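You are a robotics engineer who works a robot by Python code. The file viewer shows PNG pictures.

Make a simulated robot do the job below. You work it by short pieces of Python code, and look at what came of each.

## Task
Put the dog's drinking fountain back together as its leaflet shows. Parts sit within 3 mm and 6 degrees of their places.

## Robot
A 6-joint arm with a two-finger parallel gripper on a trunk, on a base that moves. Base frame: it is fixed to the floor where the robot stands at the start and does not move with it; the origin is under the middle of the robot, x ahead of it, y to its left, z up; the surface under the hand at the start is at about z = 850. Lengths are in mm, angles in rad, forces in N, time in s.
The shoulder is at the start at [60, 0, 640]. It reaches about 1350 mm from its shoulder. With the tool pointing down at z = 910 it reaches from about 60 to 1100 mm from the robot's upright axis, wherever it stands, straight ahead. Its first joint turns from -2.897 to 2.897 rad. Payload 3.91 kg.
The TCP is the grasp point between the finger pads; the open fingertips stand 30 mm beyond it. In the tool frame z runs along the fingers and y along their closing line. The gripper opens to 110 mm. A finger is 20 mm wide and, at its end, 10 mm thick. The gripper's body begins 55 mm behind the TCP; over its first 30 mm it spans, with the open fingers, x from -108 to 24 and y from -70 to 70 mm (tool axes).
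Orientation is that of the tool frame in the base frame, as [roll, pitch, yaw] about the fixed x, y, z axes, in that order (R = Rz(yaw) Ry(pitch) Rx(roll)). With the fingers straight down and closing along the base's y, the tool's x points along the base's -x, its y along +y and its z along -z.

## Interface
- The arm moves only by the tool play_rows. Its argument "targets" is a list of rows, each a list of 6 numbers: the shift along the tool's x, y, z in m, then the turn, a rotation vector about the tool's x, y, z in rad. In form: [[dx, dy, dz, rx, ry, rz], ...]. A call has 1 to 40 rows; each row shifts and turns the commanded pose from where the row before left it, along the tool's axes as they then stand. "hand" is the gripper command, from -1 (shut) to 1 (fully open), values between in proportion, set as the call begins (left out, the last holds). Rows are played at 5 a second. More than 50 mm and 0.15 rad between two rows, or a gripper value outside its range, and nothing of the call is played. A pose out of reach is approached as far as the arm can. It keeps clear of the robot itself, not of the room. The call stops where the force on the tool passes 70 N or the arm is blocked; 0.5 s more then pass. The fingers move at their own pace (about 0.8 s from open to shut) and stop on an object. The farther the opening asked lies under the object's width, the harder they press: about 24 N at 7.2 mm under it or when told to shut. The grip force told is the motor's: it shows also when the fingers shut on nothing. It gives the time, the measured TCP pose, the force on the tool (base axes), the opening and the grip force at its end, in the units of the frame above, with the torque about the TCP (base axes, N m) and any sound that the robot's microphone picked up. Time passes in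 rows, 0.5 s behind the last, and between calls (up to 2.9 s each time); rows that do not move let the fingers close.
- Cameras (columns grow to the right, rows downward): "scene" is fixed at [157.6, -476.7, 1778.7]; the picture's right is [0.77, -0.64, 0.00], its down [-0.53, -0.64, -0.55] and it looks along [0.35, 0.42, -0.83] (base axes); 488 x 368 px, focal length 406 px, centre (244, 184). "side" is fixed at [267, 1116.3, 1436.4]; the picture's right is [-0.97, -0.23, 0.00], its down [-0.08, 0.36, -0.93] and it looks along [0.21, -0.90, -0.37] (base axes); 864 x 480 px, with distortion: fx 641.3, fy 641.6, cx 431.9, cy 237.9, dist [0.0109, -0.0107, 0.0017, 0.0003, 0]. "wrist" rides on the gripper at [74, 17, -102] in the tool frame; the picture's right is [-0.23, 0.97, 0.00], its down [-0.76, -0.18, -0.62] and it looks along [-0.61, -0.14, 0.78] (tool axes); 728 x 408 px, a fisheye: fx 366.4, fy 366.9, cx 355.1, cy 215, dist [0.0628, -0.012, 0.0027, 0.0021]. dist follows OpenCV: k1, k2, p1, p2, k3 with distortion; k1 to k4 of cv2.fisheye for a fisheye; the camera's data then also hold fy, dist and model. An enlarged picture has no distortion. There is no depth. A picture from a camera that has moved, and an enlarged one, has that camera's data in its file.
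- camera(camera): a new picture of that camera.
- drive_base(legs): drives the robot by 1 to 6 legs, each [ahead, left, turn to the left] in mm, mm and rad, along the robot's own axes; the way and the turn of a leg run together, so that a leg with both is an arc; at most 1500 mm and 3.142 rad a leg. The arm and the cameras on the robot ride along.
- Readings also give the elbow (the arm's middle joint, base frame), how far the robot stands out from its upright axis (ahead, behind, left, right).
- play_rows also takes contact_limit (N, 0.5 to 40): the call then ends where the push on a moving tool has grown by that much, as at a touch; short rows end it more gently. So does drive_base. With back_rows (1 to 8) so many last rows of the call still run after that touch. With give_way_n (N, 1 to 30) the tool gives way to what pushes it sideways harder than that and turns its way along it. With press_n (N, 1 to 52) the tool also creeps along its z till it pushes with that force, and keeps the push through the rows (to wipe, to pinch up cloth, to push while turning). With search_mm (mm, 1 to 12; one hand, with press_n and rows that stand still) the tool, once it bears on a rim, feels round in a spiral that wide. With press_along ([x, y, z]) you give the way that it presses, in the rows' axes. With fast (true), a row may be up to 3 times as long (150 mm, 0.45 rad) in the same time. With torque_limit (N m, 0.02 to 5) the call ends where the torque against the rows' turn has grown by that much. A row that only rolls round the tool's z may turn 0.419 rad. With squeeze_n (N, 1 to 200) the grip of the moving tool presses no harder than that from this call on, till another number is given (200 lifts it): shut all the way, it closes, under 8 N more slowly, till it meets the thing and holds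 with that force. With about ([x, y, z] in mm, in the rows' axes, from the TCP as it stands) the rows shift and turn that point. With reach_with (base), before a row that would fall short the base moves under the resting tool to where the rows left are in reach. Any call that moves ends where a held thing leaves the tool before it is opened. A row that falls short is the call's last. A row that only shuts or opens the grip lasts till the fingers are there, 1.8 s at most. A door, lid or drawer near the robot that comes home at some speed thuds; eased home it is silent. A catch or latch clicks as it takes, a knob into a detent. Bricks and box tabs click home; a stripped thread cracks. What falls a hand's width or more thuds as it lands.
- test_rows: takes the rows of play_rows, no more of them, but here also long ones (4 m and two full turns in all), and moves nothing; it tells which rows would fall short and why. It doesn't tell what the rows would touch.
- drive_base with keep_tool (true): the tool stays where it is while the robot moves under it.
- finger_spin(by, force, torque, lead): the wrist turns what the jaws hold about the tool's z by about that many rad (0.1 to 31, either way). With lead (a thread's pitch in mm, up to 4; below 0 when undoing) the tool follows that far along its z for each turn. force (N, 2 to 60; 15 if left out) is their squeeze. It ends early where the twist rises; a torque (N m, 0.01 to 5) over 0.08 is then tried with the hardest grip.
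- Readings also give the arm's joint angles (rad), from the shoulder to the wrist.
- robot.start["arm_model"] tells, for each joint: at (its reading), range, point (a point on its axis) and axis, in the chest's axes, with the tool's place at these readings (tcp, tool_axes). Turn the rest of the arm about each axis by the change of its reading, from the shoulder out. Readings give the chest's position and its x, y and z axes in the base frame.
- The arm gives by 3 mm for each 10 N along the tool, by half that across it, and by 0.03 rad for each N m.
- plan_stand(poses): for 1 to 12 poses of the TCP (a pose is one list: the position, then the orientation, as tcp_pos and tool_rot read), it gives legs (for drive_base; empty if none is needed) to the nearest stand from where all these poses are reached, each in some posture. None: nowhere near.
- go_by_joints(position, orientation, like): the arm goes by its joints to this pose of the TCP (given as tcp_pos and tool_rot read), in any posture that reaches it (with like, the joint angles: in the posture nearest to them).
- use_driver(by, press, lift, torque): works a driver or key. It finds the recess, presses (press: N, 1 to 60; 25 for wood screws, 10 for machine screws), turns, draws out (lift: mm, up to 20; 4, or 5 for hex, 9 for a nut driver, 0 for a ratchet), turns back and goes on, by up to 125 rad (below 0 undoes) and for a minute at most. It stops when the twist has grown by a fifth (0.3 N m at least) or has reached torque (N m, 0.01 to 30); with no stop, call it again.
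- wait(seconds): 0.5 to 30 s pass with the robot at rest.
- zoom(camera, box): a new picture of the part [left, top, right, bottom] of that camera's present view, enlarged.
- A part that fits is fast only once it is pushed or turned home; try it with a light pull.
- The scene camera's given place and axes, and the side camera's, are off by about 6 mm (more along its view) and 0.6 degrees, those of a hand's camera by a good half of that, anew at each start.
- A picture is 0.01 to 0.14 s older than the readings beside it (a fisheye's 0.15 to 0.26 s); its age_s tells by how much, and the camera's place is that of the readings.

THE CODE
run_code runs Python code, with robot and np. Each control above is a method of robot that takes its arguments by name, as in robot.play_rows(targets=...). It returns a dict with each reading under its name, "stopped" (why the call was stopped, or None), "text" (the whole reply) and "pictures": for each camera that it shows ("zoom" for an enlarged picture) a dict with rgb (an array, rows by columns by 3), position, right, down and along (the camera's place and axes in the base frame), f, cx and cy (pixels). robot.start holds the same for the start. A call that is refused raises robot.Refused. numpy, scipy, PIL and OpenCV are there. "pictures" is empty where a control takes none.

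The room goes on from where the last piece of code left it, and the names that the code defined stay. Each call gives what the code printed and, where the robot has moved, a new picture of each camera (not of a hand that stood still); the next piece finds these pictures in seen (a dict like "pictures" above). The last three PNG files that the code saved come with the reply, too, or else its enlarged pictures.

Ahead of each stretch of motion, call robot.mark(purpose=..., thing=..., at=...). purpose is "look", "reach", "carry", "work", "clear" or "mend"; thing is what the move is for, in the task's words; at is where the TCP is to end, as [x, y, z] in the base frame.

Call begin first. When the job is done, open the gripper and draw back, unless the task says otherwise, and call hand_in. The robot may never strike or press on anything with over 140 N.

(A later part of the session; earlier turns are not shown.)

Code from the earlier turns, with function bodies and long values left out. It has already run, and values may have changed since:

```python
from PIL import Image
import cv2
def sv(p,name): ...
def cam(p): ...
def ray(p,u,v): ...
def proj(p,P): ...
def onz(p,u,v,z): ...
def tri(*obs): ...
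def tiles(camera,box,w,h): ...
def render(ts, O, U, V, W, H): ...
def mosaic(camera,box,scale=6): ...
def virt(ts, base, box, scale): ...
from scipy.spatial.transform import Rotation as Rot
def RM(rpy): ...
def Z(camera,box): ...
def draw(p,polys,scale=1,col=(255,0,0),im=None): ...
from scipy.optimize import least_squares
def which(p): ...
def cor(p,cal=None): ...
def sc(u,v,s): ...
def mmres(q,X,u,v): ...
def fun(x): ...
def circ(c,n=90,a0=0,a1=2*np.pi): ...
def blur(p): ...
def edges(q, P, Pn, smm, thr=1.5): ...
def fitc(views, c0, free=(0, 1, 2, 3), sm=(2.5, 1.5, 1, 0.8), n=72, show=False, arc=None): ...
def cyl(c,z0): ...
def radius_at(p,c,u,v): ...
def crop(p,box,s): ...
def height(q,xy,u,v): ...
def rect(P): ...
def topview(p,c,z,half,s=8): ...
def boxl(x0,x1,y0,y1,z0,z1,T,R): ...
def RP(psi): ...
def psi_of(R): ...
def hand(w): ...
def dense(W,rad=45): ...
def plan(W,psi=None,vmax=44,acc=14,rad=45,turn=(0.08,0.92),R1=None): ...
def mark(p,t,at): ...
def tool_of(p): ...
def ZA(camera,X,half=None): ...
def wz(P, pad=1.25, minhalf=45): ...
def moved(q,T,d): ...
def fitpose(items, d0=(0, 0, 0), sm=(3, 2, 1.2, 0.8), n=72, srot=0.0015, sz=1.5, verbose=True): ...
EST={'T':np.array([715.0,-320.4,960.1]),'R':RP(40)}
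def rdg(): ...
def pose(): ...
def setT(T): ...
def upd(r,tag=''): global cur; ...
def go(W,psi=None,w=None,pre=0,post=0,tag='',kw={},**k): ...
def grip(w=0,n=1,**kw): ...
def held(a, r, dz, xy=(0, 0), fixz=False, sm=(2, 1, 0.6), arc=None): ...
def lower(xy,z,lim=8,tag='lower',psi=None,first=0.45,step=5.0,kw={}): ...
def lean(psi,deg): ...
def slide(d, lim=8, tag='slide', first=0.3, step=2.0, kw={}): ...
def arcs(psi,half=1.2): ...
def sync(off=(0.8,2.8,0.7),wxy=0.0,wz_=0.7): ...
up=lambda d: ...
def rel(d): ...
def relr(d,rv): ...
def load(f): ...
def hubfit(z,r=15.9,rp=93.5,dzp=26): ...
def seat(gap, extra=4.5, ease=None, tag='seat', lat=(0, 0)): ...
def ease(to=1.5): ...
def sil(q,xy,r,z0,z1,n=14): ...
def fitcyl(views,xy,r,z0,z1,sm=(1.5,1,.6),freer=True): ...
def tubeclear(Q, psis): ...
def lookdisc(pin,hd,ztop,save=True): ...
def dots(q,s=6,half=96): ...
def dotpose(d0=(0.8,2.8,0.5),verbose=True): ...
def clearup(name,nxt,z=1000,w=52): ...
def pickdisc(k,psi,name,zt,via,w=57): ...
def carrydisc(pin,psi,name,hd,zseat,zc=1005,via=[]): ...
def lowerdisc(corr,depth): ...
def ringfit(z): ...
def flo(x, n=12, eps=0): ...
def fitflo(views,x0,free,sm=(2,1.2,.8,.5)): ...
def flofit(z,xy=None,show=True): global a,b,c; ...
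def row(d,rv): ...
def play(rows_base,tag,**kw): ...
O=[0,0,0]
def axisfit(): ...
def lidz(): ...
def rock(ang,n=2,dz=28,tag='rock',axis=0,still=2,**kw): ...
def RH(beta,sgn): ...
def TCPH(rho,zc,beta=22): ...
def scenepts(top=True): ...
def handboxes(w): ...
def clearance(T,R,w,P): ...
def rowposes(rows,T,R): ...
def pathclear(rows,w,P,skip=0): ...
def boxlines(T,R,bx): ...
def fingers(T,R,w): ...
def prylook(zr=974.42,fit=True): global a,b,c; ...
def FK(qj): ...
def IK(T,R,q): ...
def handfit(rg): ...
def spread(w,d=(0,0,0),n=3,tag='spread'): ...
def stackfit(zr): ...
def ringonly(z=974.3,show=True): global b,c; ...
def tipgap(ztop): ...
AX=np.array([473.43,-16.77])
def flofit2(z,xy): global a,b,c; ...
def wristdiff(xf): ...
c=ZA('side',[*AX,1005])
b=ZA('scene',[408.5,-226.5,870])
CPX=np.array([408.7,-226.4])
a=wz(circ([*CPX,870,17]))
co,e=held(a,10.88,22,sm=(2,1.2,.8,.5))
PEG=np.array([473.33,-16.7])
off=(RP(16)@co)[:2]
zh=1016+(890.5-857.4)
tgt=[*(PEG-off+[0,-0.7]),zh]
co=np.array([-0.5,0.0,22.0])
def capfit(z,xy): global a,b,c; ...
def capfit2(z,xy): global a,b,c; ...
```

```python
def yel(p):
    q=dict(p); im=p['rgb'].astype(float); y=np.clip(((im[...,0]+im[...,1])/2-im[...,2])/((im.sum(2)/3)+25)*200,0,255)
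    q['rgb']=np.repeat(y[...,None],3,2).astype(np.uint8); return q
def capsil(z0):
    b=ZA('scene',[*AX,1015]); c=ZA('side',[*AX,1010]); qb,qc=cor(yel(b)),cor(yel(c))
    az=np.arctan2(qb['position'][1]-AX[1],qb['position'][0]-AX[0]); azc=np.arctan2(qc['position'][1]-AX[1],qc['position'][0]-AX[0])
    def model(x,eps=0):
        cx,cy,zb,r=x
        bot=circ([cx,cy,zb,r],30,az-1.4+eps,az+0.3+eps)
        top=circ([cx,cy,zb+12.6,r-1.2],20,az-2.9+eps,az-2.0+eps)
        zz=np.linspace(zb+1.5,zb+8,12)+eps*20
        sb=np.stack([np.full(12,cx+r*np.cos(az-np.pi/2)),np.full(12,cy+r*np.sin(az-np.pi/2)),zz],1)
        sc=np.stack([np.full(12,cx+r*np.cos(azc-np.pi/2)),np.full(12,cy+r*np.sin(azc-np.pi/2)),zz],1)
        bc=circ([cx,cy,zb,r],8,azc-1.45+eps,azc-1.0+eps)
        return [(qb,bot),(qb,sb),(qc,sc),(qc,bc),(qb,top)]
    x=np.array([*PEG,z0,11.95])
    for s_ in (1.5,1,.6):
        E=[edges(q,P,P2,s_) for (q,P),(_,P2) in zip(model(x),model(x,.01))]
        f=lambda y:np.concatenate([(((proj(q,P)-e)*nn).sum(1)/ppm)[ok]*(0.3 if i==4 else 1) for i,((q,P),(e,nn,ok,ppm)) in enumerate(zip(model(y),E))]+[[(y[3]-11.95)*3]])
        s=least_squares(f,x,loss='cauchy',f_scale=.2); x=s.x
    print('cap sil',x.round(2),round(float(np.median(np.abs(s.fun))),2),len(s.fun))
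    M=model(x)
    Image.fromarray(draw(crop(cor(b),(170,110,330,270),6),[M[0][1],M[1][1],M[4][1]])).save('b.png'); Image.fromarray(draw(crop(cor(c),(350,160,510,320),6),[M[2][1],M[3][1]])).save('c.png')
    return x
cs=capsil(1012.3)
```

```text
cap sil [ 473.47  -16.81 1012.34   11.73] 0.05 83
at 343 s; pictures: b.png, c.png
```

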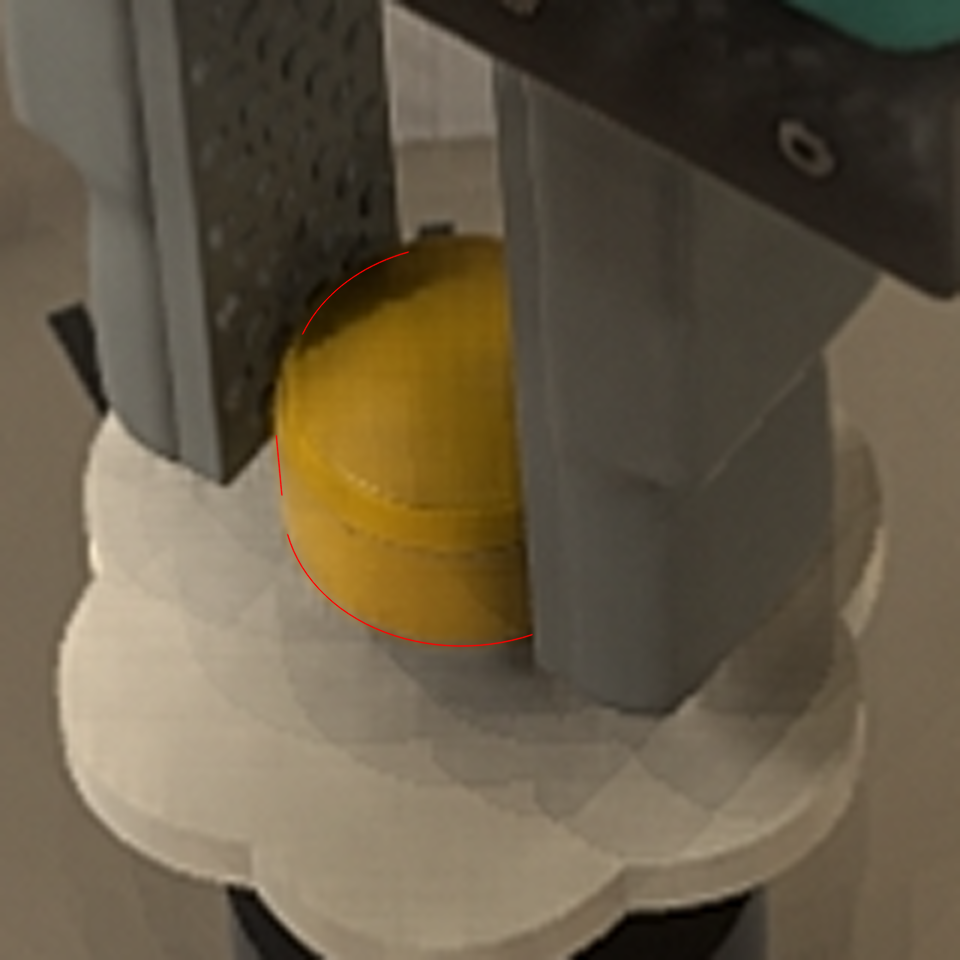

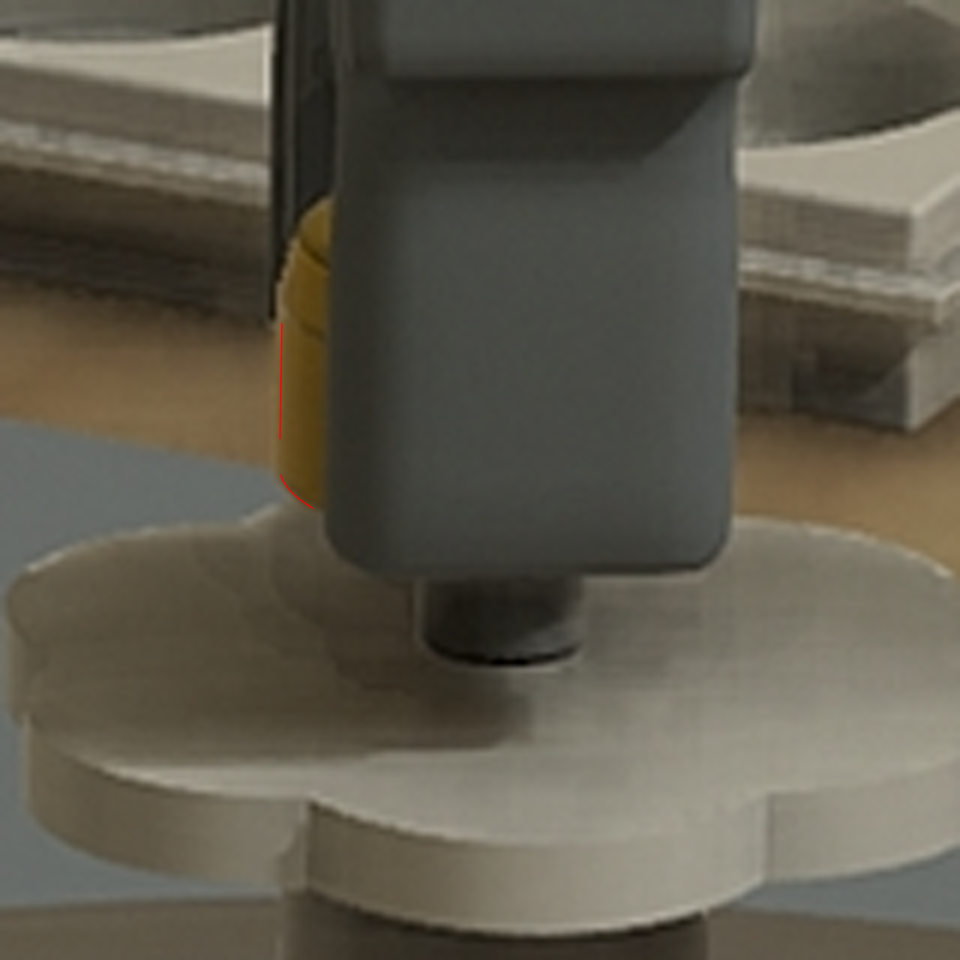

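```python
r=slide([-0.2,0.05,-8.3],lim=2.0,first=0.2,step=1.7)
cs=capsil(1004.0)
if r['stopped'] is None and 'heard' not in r['text']:
    setT([cs[0]-0.1,cs[1],cs[2]+12.6+19.4]); print(EST['T'])
    mark('work','yellow cap',[*AX,1042])
    go([[*EST['T'][:2],1045],[AX[0]+0.6,AX[1],1050]],w=36,pre=2,rad=2)
    cs=capsil(1002.0)
```

```text
slide t 344.7 rd [ 471.7  -20.3 1036.4] psi 16.0 tilt [0.001 0.002] F [1.1, 0.4, -0.6] M [-0.03, -0.05, 0.0] w 23.0 gf 24.6 STOP: None []
   est [ 471.63  -17.44 1038.4 ]
cap sil [ 472.21  -16.22 1006.07   11.99] 0.13 83
[ 472.106  -16.219 1038.072]
 t 346.2 rd [ 474.1  -20.3 1050. ] psi 16.0 tilt [0.001 0.002] F [0.1, -1.3, -0.3] M [0.0, -0.03, -0.02] w 35.9 gf 0.0 STOP: None []
   est [ 474.03  -16.77 1050.  ] est-rd [-0.07  3.53  0.  ]
cap sil [ 473.42  -16.76 1003.09   11.83] 0.08 83
at 346 s; pictures: scene, wrist, side, b.png, c.png
```

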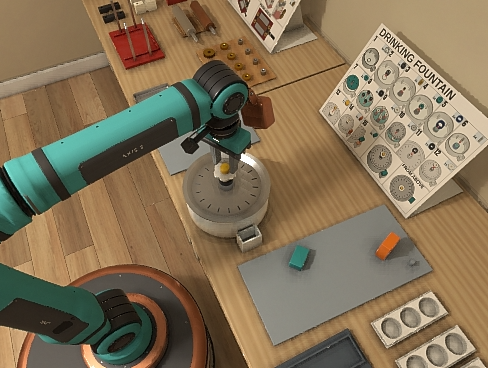

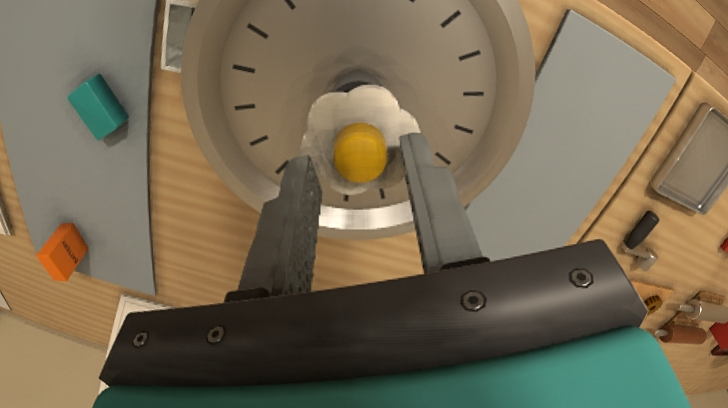

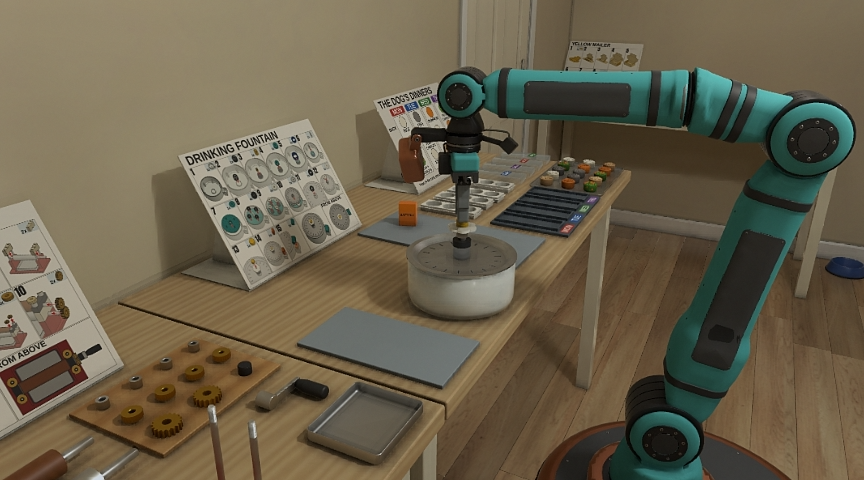

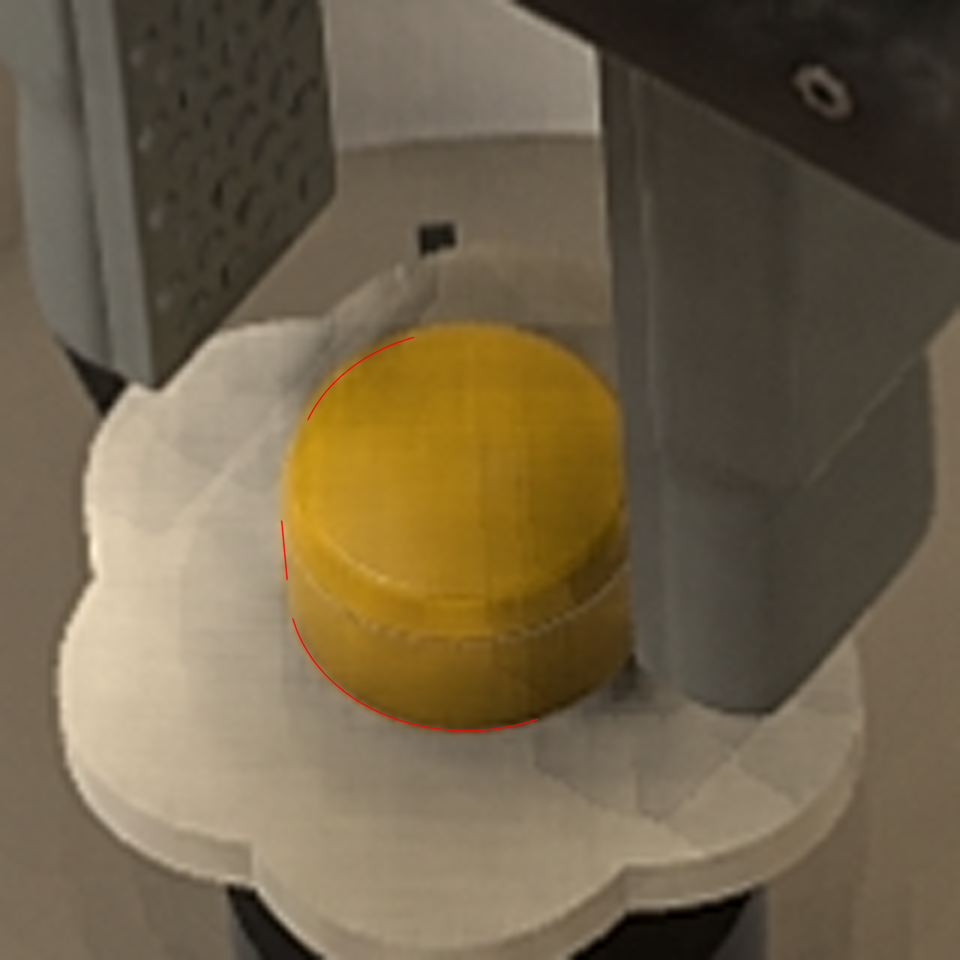

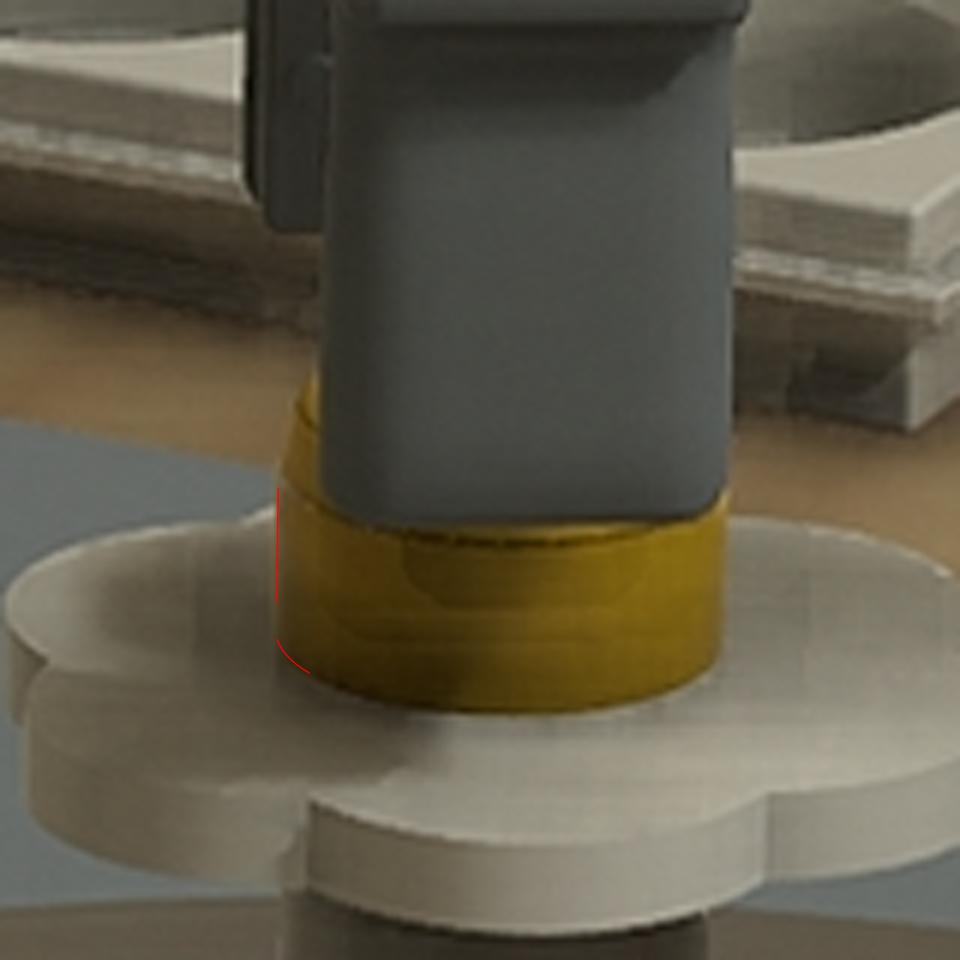

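```python
grip(0)
c=ZA('side',[*AX,1010]); q=crop(cor(c),(340,130,540,330),5)
Image.fromarray(draw(q,[circ([*AX,1015.7,10.7]),circ([*AX,1020,8])])).save('c.png')
```

```text
grip t 347.0 rd [ 473.8  -20.4 1050.1] psi 16.0 tilt [-0.001  0.001] F [0.0, 0.2, -0.5] M [0.01, 0.01, 0.0] w 0.0 gf 18.7 STOP: None ['mean force: [0.02, -0.11, 0.13]']
at 347 s; pictures: scene, wrist, side, c.png
```

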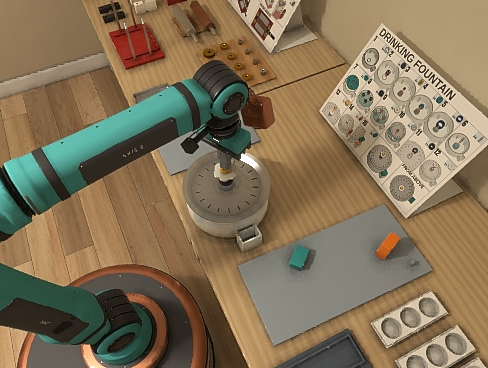

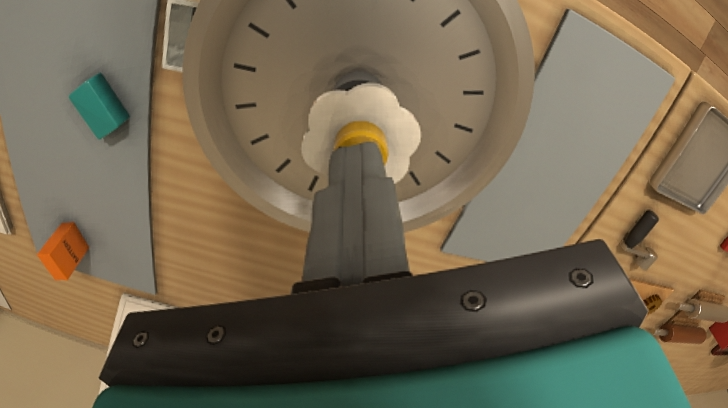

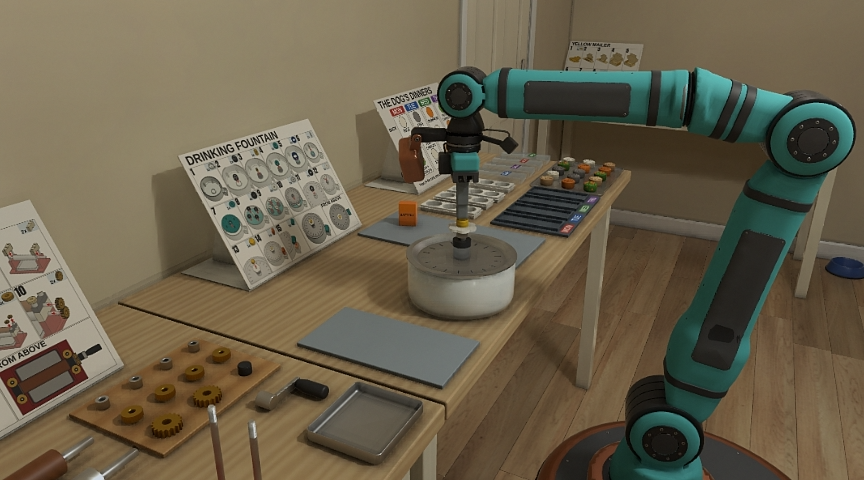

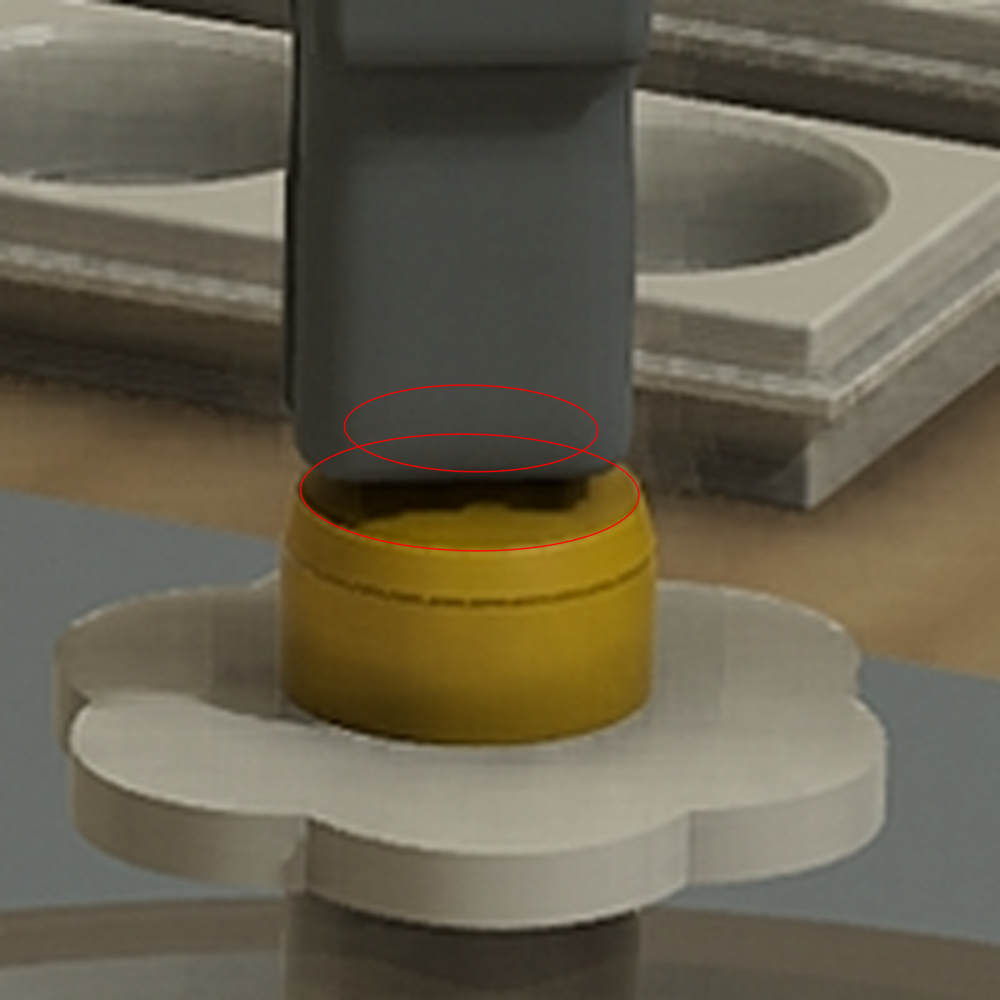

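```python
r=play([([0,0,-1.7],O)]*2+[([0.12,0,-1.7],O)]*2+[(O,O)]*2,'press cap')
ZF=1001.9; axisfit()
```

```text
press cap t 348.3 rd [ 473.8  -20.3 1048.7] psi 16.0 tilt [0.001 0.002] F [-0.5, 0.0, 15.2] M [0.02, 0.04, 0.02] w 0.0 gf 18.6 STOP: None ['mean force: [-0.2, -0.24, 14.89]', 'heard: snap']
flower [ 473.45  -16.47 1001.93  105.8    14.5    13.45] (0.13, 100, 131)
ring [473.51 -16.58 974.45  17.9 ] (0.07, 201, 256)
at 348 s; pictures: scene, wrist, side, c.png
```

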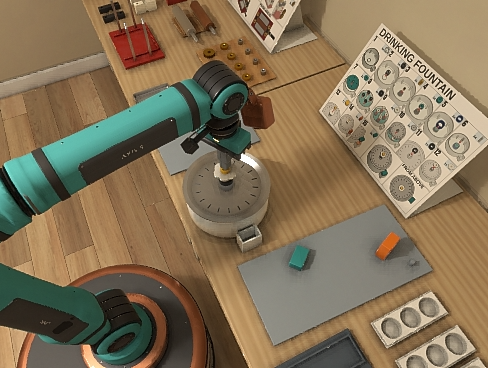

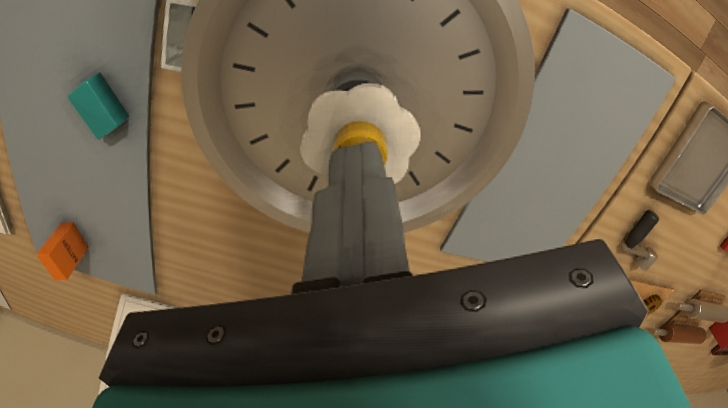

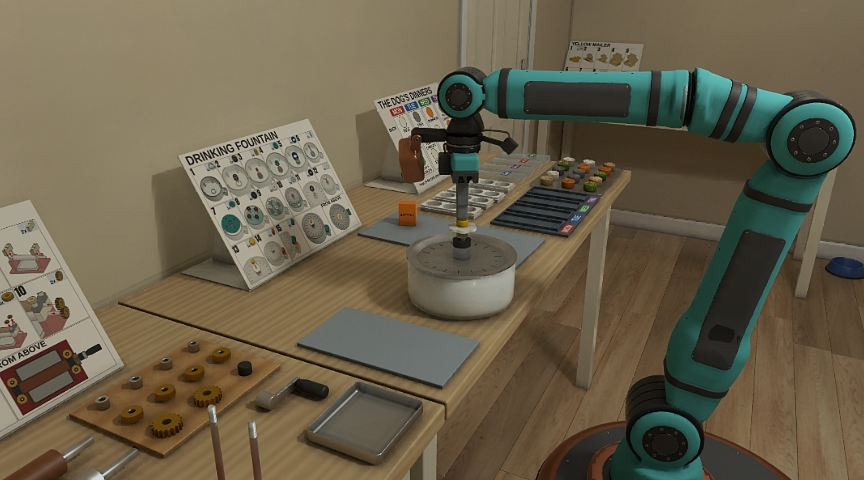

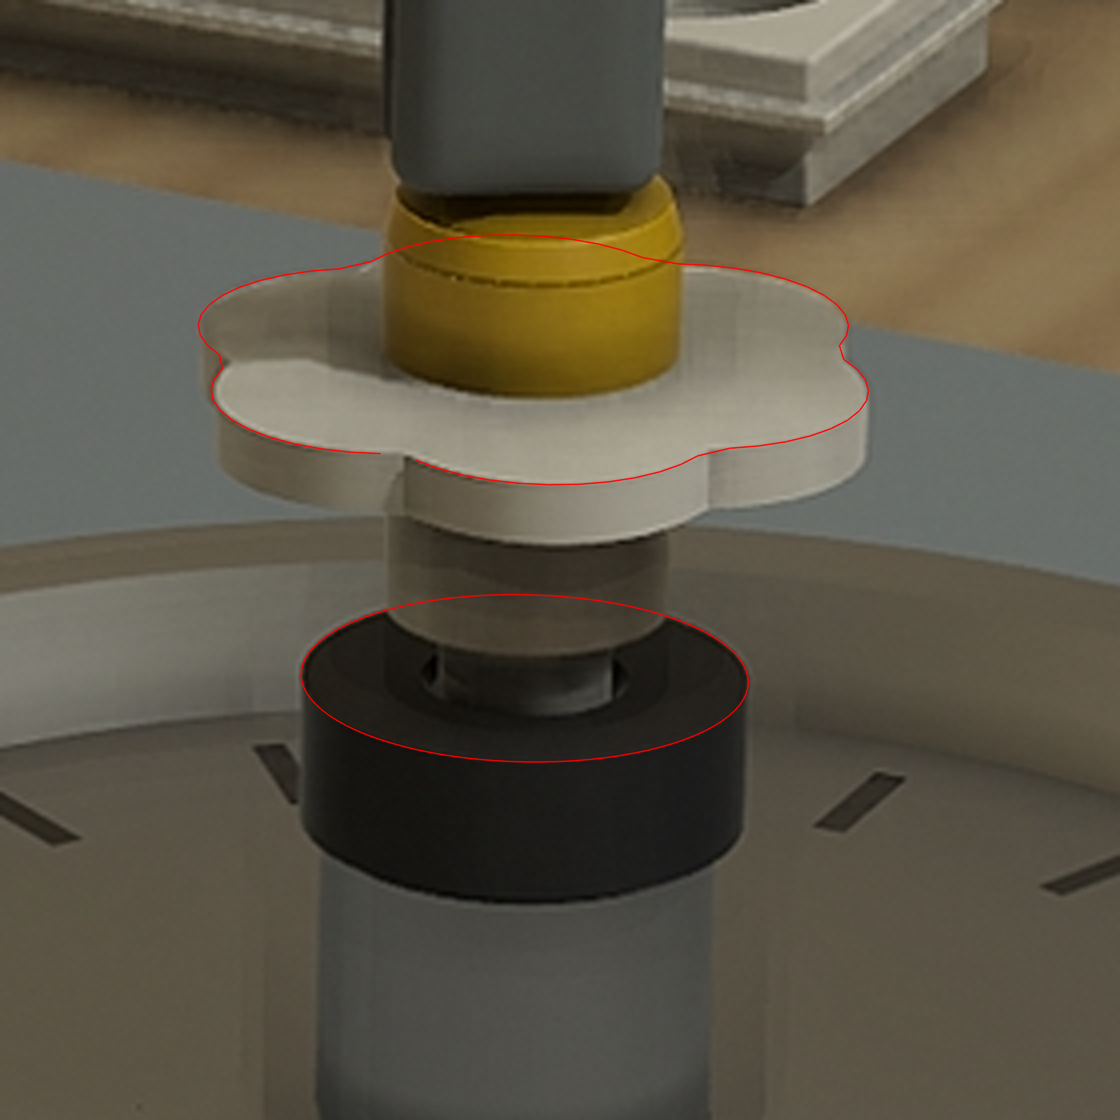

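```python
setT([474.8,-17.3,1049.3-5.5])
mark('clear','yellow cap',[474.3,-17.3,1072])
r=play([([-0.25,0,3.0],O),([-0.25,0,5.0],O),([0,0,9],O),([0,0,11],O)],'lift off')
sync()
BX=np.array([443.8,-139.5]); BT=np.array([713.5,-384.4]); CV=np.array([504.7,-251.4])
b_box=ZA('scene',[*BX,890]); a_box=wz(np.array([[415,-120,899],[475,-120,899],[470,-165,899],[410,-160,899]]))
Image.fromarray(cv2.resize(b_box['rgb'].astype(np.uint8),None,fx=2,fy=2,interpolation=cv2.INTER_CUBIC)).save('b.png')
if a_box is not None: sv(a_box,'a.png')
c_bt=ZA('side',[*BT,890]); b_bt=ZA('scene',[*BT,890]); b_cv=ZA('scene',[*CV,870])
Image.fromarray(np.concatenate([b_bt['rgb'],b_cv['rgb']],1).astype(np.uint8)).save('c.png')
```

```text
lift off t 349.6 rd [ 473.7  -21.1 1070.5] psi 16.0 tilt [0.001 0.002] F [0.0, -0.3, 0.1] M [-0.01, 0.01, 0.0] w 0.0 gf 19.0 STOP: None []
   sync diff [-0.32 -0.75  0.03]
at 350 s; pictures: scene, wrist, side, b.png, a.png, c.png
```

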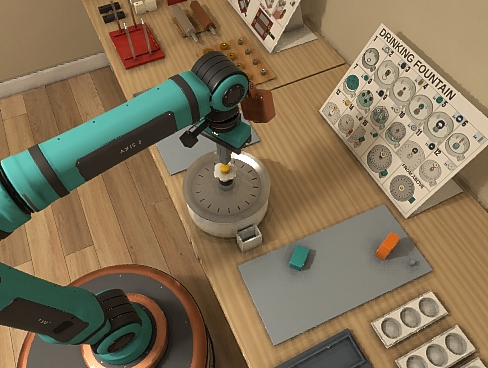

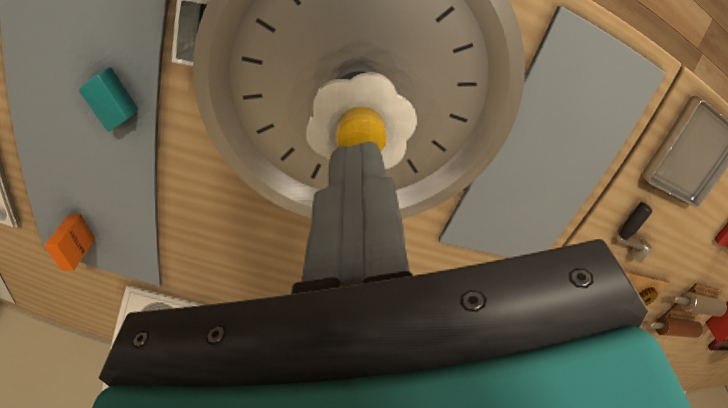

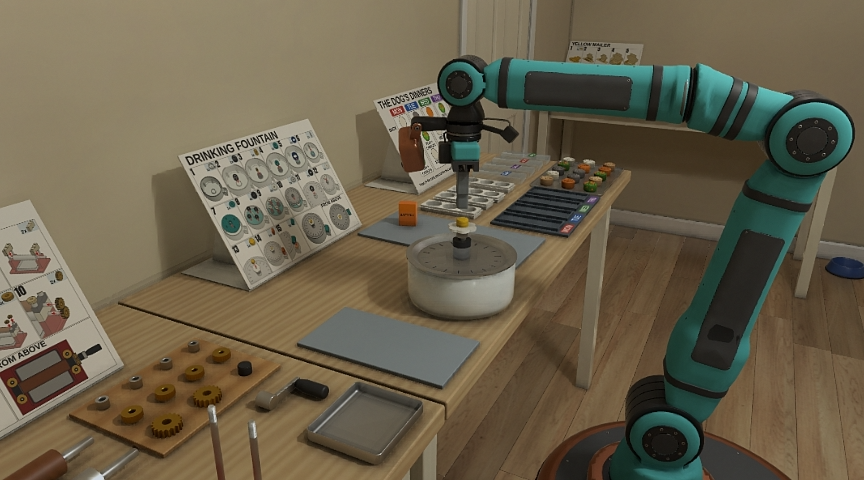

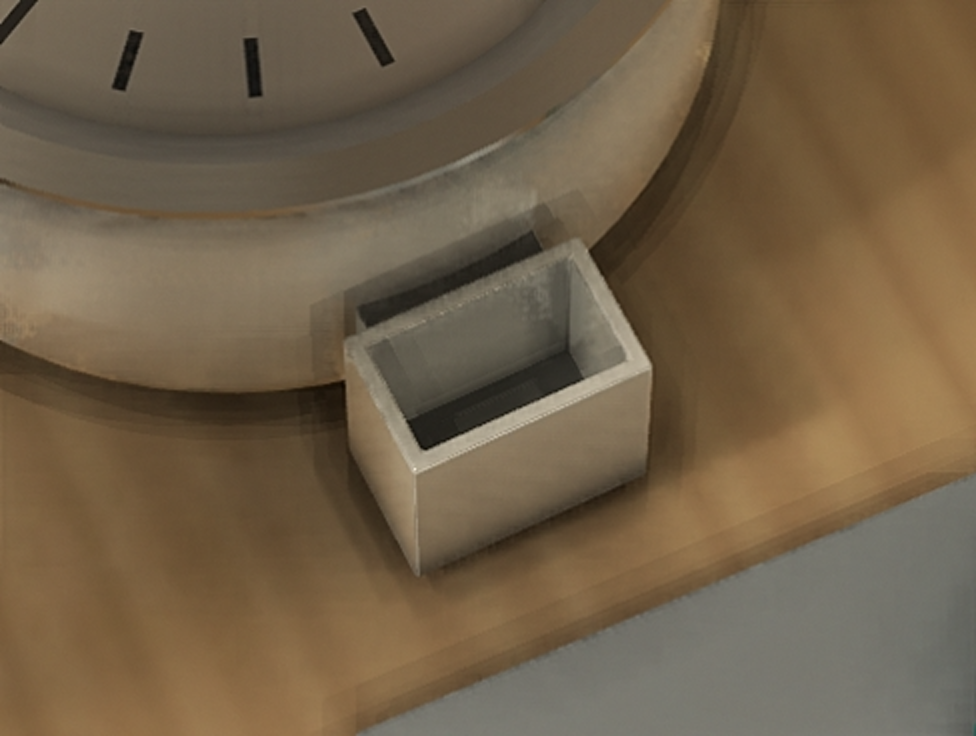

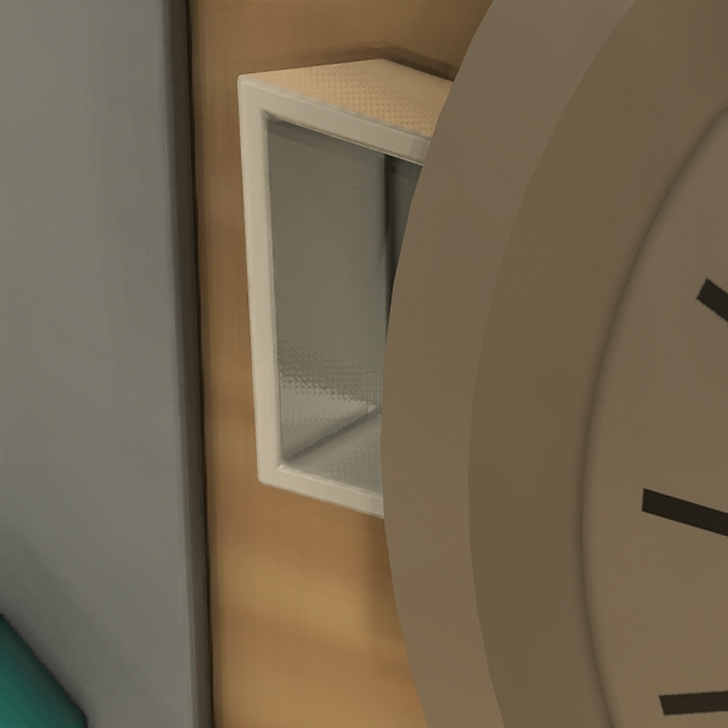

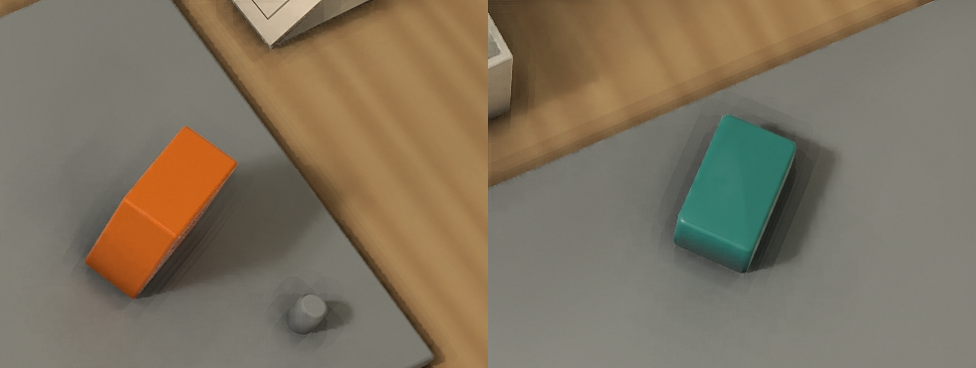

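```python
def rpts(x,sides=(0,1,2,3),n=14,eps=0,m=3.0):
    cx,cy,z,yaw,hx,hy=x; a_=np.radians(yaw); e1=np.array([np.cos(a_),np.sin(a_),0]); e2=np.array([-np.sin(a_),np.cos(a_),0]); c_=np.array([cx,cy,z]); out=[]
    for s in sides:
        if isinstance(s,tuple): s,f0,f1=s
        else: f0,f1=-1,1
        u,v,hu,hv=[(e1,e2,hx,hy),(e2,-e1,hy,hx),(-e1,-e2,hx,hy),(-e2,e1,hy,hx)][s]   # side 0:+e1, 1:+e2, 2:-e1, 3:-e2
        t=np.linspace(f0*(hv-m),f1*(hv-m),n)+eps
        out.append(c_+u*hu+t[:,None]*v)
    return np.concatenate(out)
def rline(x):
    cx,cy,z,yaw,hx,hy=x; a_=np.radians(yaw); e1=np.array([np.cos(a_),np.sin(a_),0]); e2=np.array([-np.sin(a_),np.cos(a_),0]); c_=np.array([cx,cy,z])
    return np.array([c_+e1*hx*i+e2*hy*j for i,j in ((1,1),(-1,1),(-1,-1),(1,-1),(1,1))])
def fitr(items,x0,free,sm=(1.2,.8,.5),m=3.0):
    # items: (corrected picture, sides, (dz,dhx,dhy))
    x=np.array(x0,float); free=list(free)
    mod=lambda x,o:x+np.array([0,0,o[0],0,o[1],o[2]])
    for s_ in sm:
        E=[edges(q,rpts(mod(x,o),sd,m=m),rpts(mod(x,o),sd,eps=.1,m=m),s_) for q,sd,o in items]
        def f(y):
            xx=x.copy(); xx[free]=y
            return np.concatenate([(((proj(q,rpts(mod(xx,o),sd,m=m))-e)*nn).sum(1)/ppm)[ok] for (q,sd,o),(e,nn,ok,ppm) in zip(items,E)])
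        r=least_squares(f,x[free],loss='cauchy',f_scale=max(.12,s_/6)); x[free]=r.x
    return x,(round(float(np.median(np.abs(r.fun))),2),int((np.abs(r.fun)<.3).sum()),len(r.fun))
b=ZA('scene',[*AX,945]); c=ZA('side',[*AX,945])
DISH,e=fitc([b,c],[474.4,-16.8,937.3,85.5],free=(0,1,2),sm=(2,1,.6),n=160); print('dish',DISH,e)
aw=wz(circ([*AX,945,75]))
Tt,Rt,d=fitpose([(aw,DISH),(a_box,DISH),(a_box,[*DISH[:2],946.3,96.95]),(aw,[473.4,-16.7,1016,10.72])],d0=(1,3,0.7),sm=(2,1.2,.8),n=160,srot=0.003,sz=2)
qa=moved(cor(a_box),tool_of(a_box)[0],d); qb=cor(b_box)
for (u,v),(u2,v2) in (((238,76),(416/2,471/2)),((259,484),(651/2,365/2)),((264,114),(424/2,452/2)),((281,465),(629/2,358/2))):
    print(tri((qa,u,v),(qb,u2,v2)))
```

```text
dish [474.046 -16.688 937.379  85.5  ] (0.15, 189, 238)
d [ 2.57  3.12 -1.52] [-0.3  1.  -0. ] true T [ 475.22  -17.47 1070.23] [(0.42, 39), (0.4, 7), (0.39, 8), (0.31, 51)]
(array([ 415.239, -149.647,  900.507]), [np.float64(0.6121636313233166), np.float64(0.6121636313234099)])
(array([ 465.832, -161.86 ,  901.036]), [np.float64(1.2277483715817654), np.float64(1.2277483715819573)])
(array([ 419.205, -147.479,  900.323]), [np.float64(0.7420523966335949), np.float64(0.7420523966334974)])
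(array([ 463.282, -157.874,  900.851]), [np.float64(0.9528263065013785), np.float64(0.9528263065015221)])
at 350 s; pictures: 880_zoom.png, 881_zoom.png, 883_zoom.png
```

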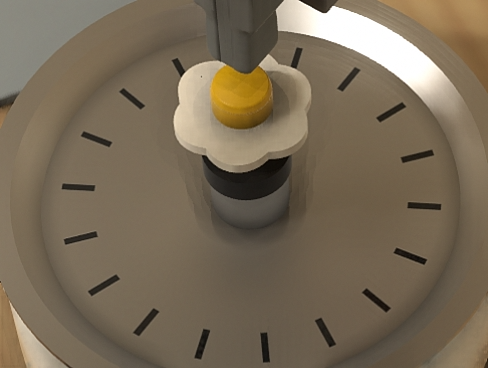

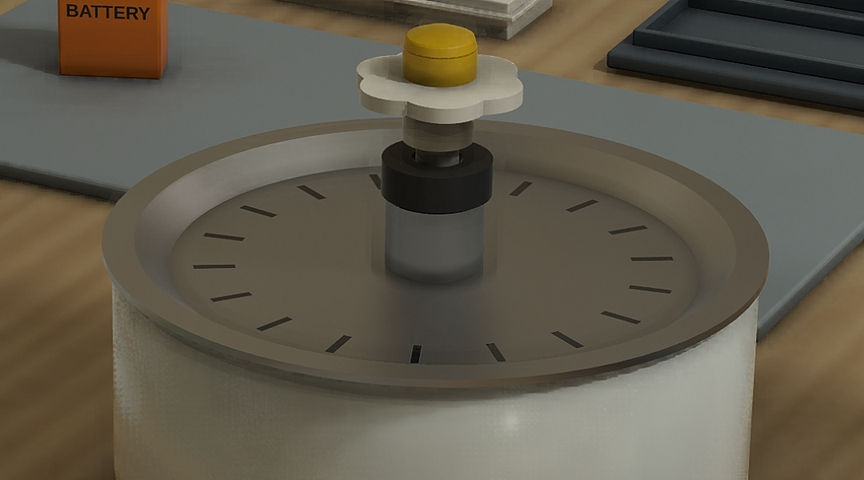

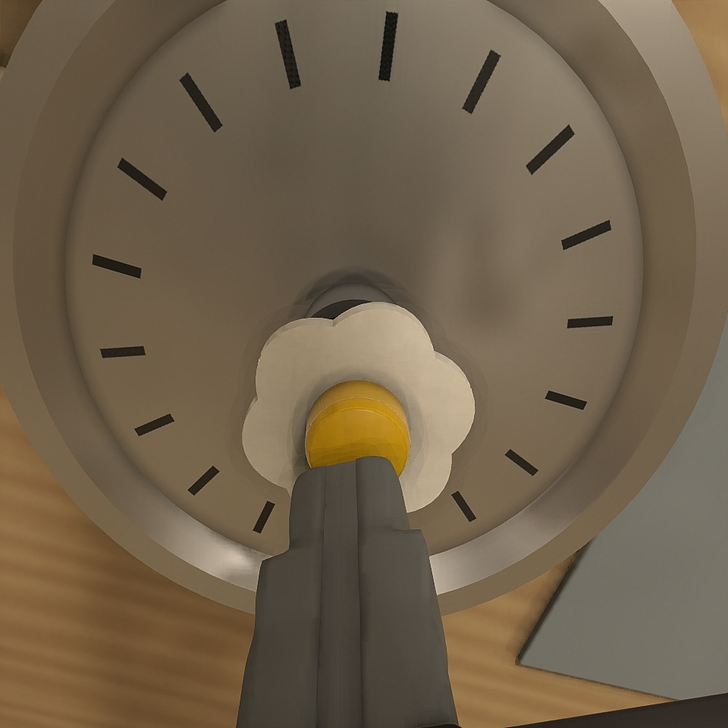

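```python
RIM,e=fitc([(b,np.radians(0),np.radians(130)),(c,np.radians(190),np.radians(370))],[474.0,-16.7,946.3,108.3],free=(0,1,2,3),sm=(1.5,1,.6),n=160); print('rim',RIM,e)
res=[]
for k in range(3):
    aw=Z('wrist',[150,0,560,230])
    T_,R_=tool_of(aw); d0=np.r_[np.array([474.3,-17.6,1071.6])-T_]
    Tt,Rt,d=fitpose([(aw,[474.0,-16.7,946.3,108.3]),(aw,[474.0,-16.7,946.3,96.95]),(aw,[473.35,-16.7,1003,11.85])],d0=d0,sm=(1.5,1,.7),n=200,srot=0.003,sz=0.7)
    res.append((Tt,Rt))
def posed(p,Tt,Rt):
    T_,R_=tool_of(p); return moved(cor(p),T_,np.r_[Tt-T_,Rot.from_matrix(Rt@R_.T).as_rotvec()])
Tt=np.mean([r_[0] for r_ in res],0); Rt=Rot.from_matrix([r_[1] for r_ in res]).mean().as_matrix()
qa=posed(a_box,Tt,Rt)
for (u,v),(u2,v2) in (((238,76),(416/2,471/2)),((259,484),(651/2,365/2)),((264,114),(424/2,452/2)),((281,465),(629/2,358/2))):
    print(tri((qa,u,v),(qb,u2,v2)))
x0=[443.8,-139.8,900,-13.8,26.2,16.1]
BOX,e=fitr([(qb,(0,1,2),(0,0,0)),(qa,(3,(0,-1,0.2),(2,0.2,1)),(0,0,0))],x0,(0,1,2,3,4,5),sm=(1.5,1,.6)); print('outer',BOX.round(2),e)
BIN,e=fitr([(qb,(0,1,2,3),(0,0,0)),(qa,(3,(0,-1,0.2),(2,0.2,1)),(0,0,0))],BOX-[0,0,0,0,3.4,3.4],(0,1,3,4,5),sm=(1,.6)); print('inner',BIN.round(2),e)
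Image.fromarray(draw(qb,[rline(BOX),rline(BIN),rline(BOX*[1,1,0,1,1,1]+[0,0,850,0,0,0])],2.5)).save('b.png'); Image.fromarray(draw(qa,[rline(BOX),rline(BIN),circ([474,-16.7,946.3,108.3],300)],1.3)).save('a.png')
q1,q2=cor(b_bt),cor(c_bt)
BAT,e=fitr([(q1,(0,1,3),(0,0,0)),(q2,(3,),(0,0,0))],[713.5,-384.4,916.8,5.8,21.5,11.5],(0,1,2,3,4,5),sm=(1.5,1,.6)); print('battery',BAT.round(2),e)
im1=draw(crop(q1,(60,100,280,320),4),[rline(BAT),rline(BAT-[0,0,BAT[2]-857.4,0,0,0])]); u,v=proj(q2,[*BT,888])[0].astype(int); im2=draw(crop(q2,(u-110,v-110,u+110,v+110),4),[rline(BAT),rline(BAT-[0,0,BAT[2]-857.4,0,0,0])])
Image.fromarray(np.concatenate([im1,im2],1)).save('c.png')
```

```text
rim [474.185 -17.023 945.932 107.602] (0.09, 225, 228)
d [ 2.08  3.16 -0.55] [ 0.  -0.7 -0. ] true T [ 474.73  -17.43 1071.2 ] [(0.69, 16), (0.46, 33), (0.45, 43)]
d [ 2.09  3.17 -0.53] [ 0.1 -0.5 -0. ] true T [ 474.74  -17.42 1071.22] [(0.68, 17), (0.49, 33), (0.5, 48)]
d [ 2.04  3.22 -0.63] [ 0.1 -0.6 -0. ] true T [ 474.69  -17.37 1071.12] [(0.67, 17), (0.45, 32), (0.4, 53)]
(array([ 415.095, -149.758,  900.837]), [np.float64(0.56478422782434), np.float64(0.5647842278244736)])
(array([ 465.72 , -161.99 ,  901.414]), [np.float64(1.2468559464750955), np.float64(1.246855946474963)])
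(array([ 419.066, -147.59 ,  900.649]), [np.float64(0.6991127261986579), np.float64(0.6991127261984568)])
(array([ 463.172, -158.002,  901.215]), [np.float64(0.9681429714388694), np.float64(0.9681429714388418)])
outer [ 468.27 -145.04  786.36  -13.89   29.76   67.66] (0.04, 48, 52)
inner [ 468.69 -145.14  786.36  -13.58   25.83   63.42] (0.07, 39, 47)
numpy/_core/fromnumeric.py:3860: RuntimeWarning: Mean of empty slice.
  return _methods._mean(a, axis=axis, dtype=dtype,
numpy/_core/_methods.py:144: RuntimeWarning: invalid value encountered in scalar divide
  ret = ret.dtype.type(ret / rcount)
battery [ 127.96 -443.71  916.84   -0.8     4.28   11.29] (nan, 0, 0)
at 350 s; pictures: b.png, a.png, c.png
```

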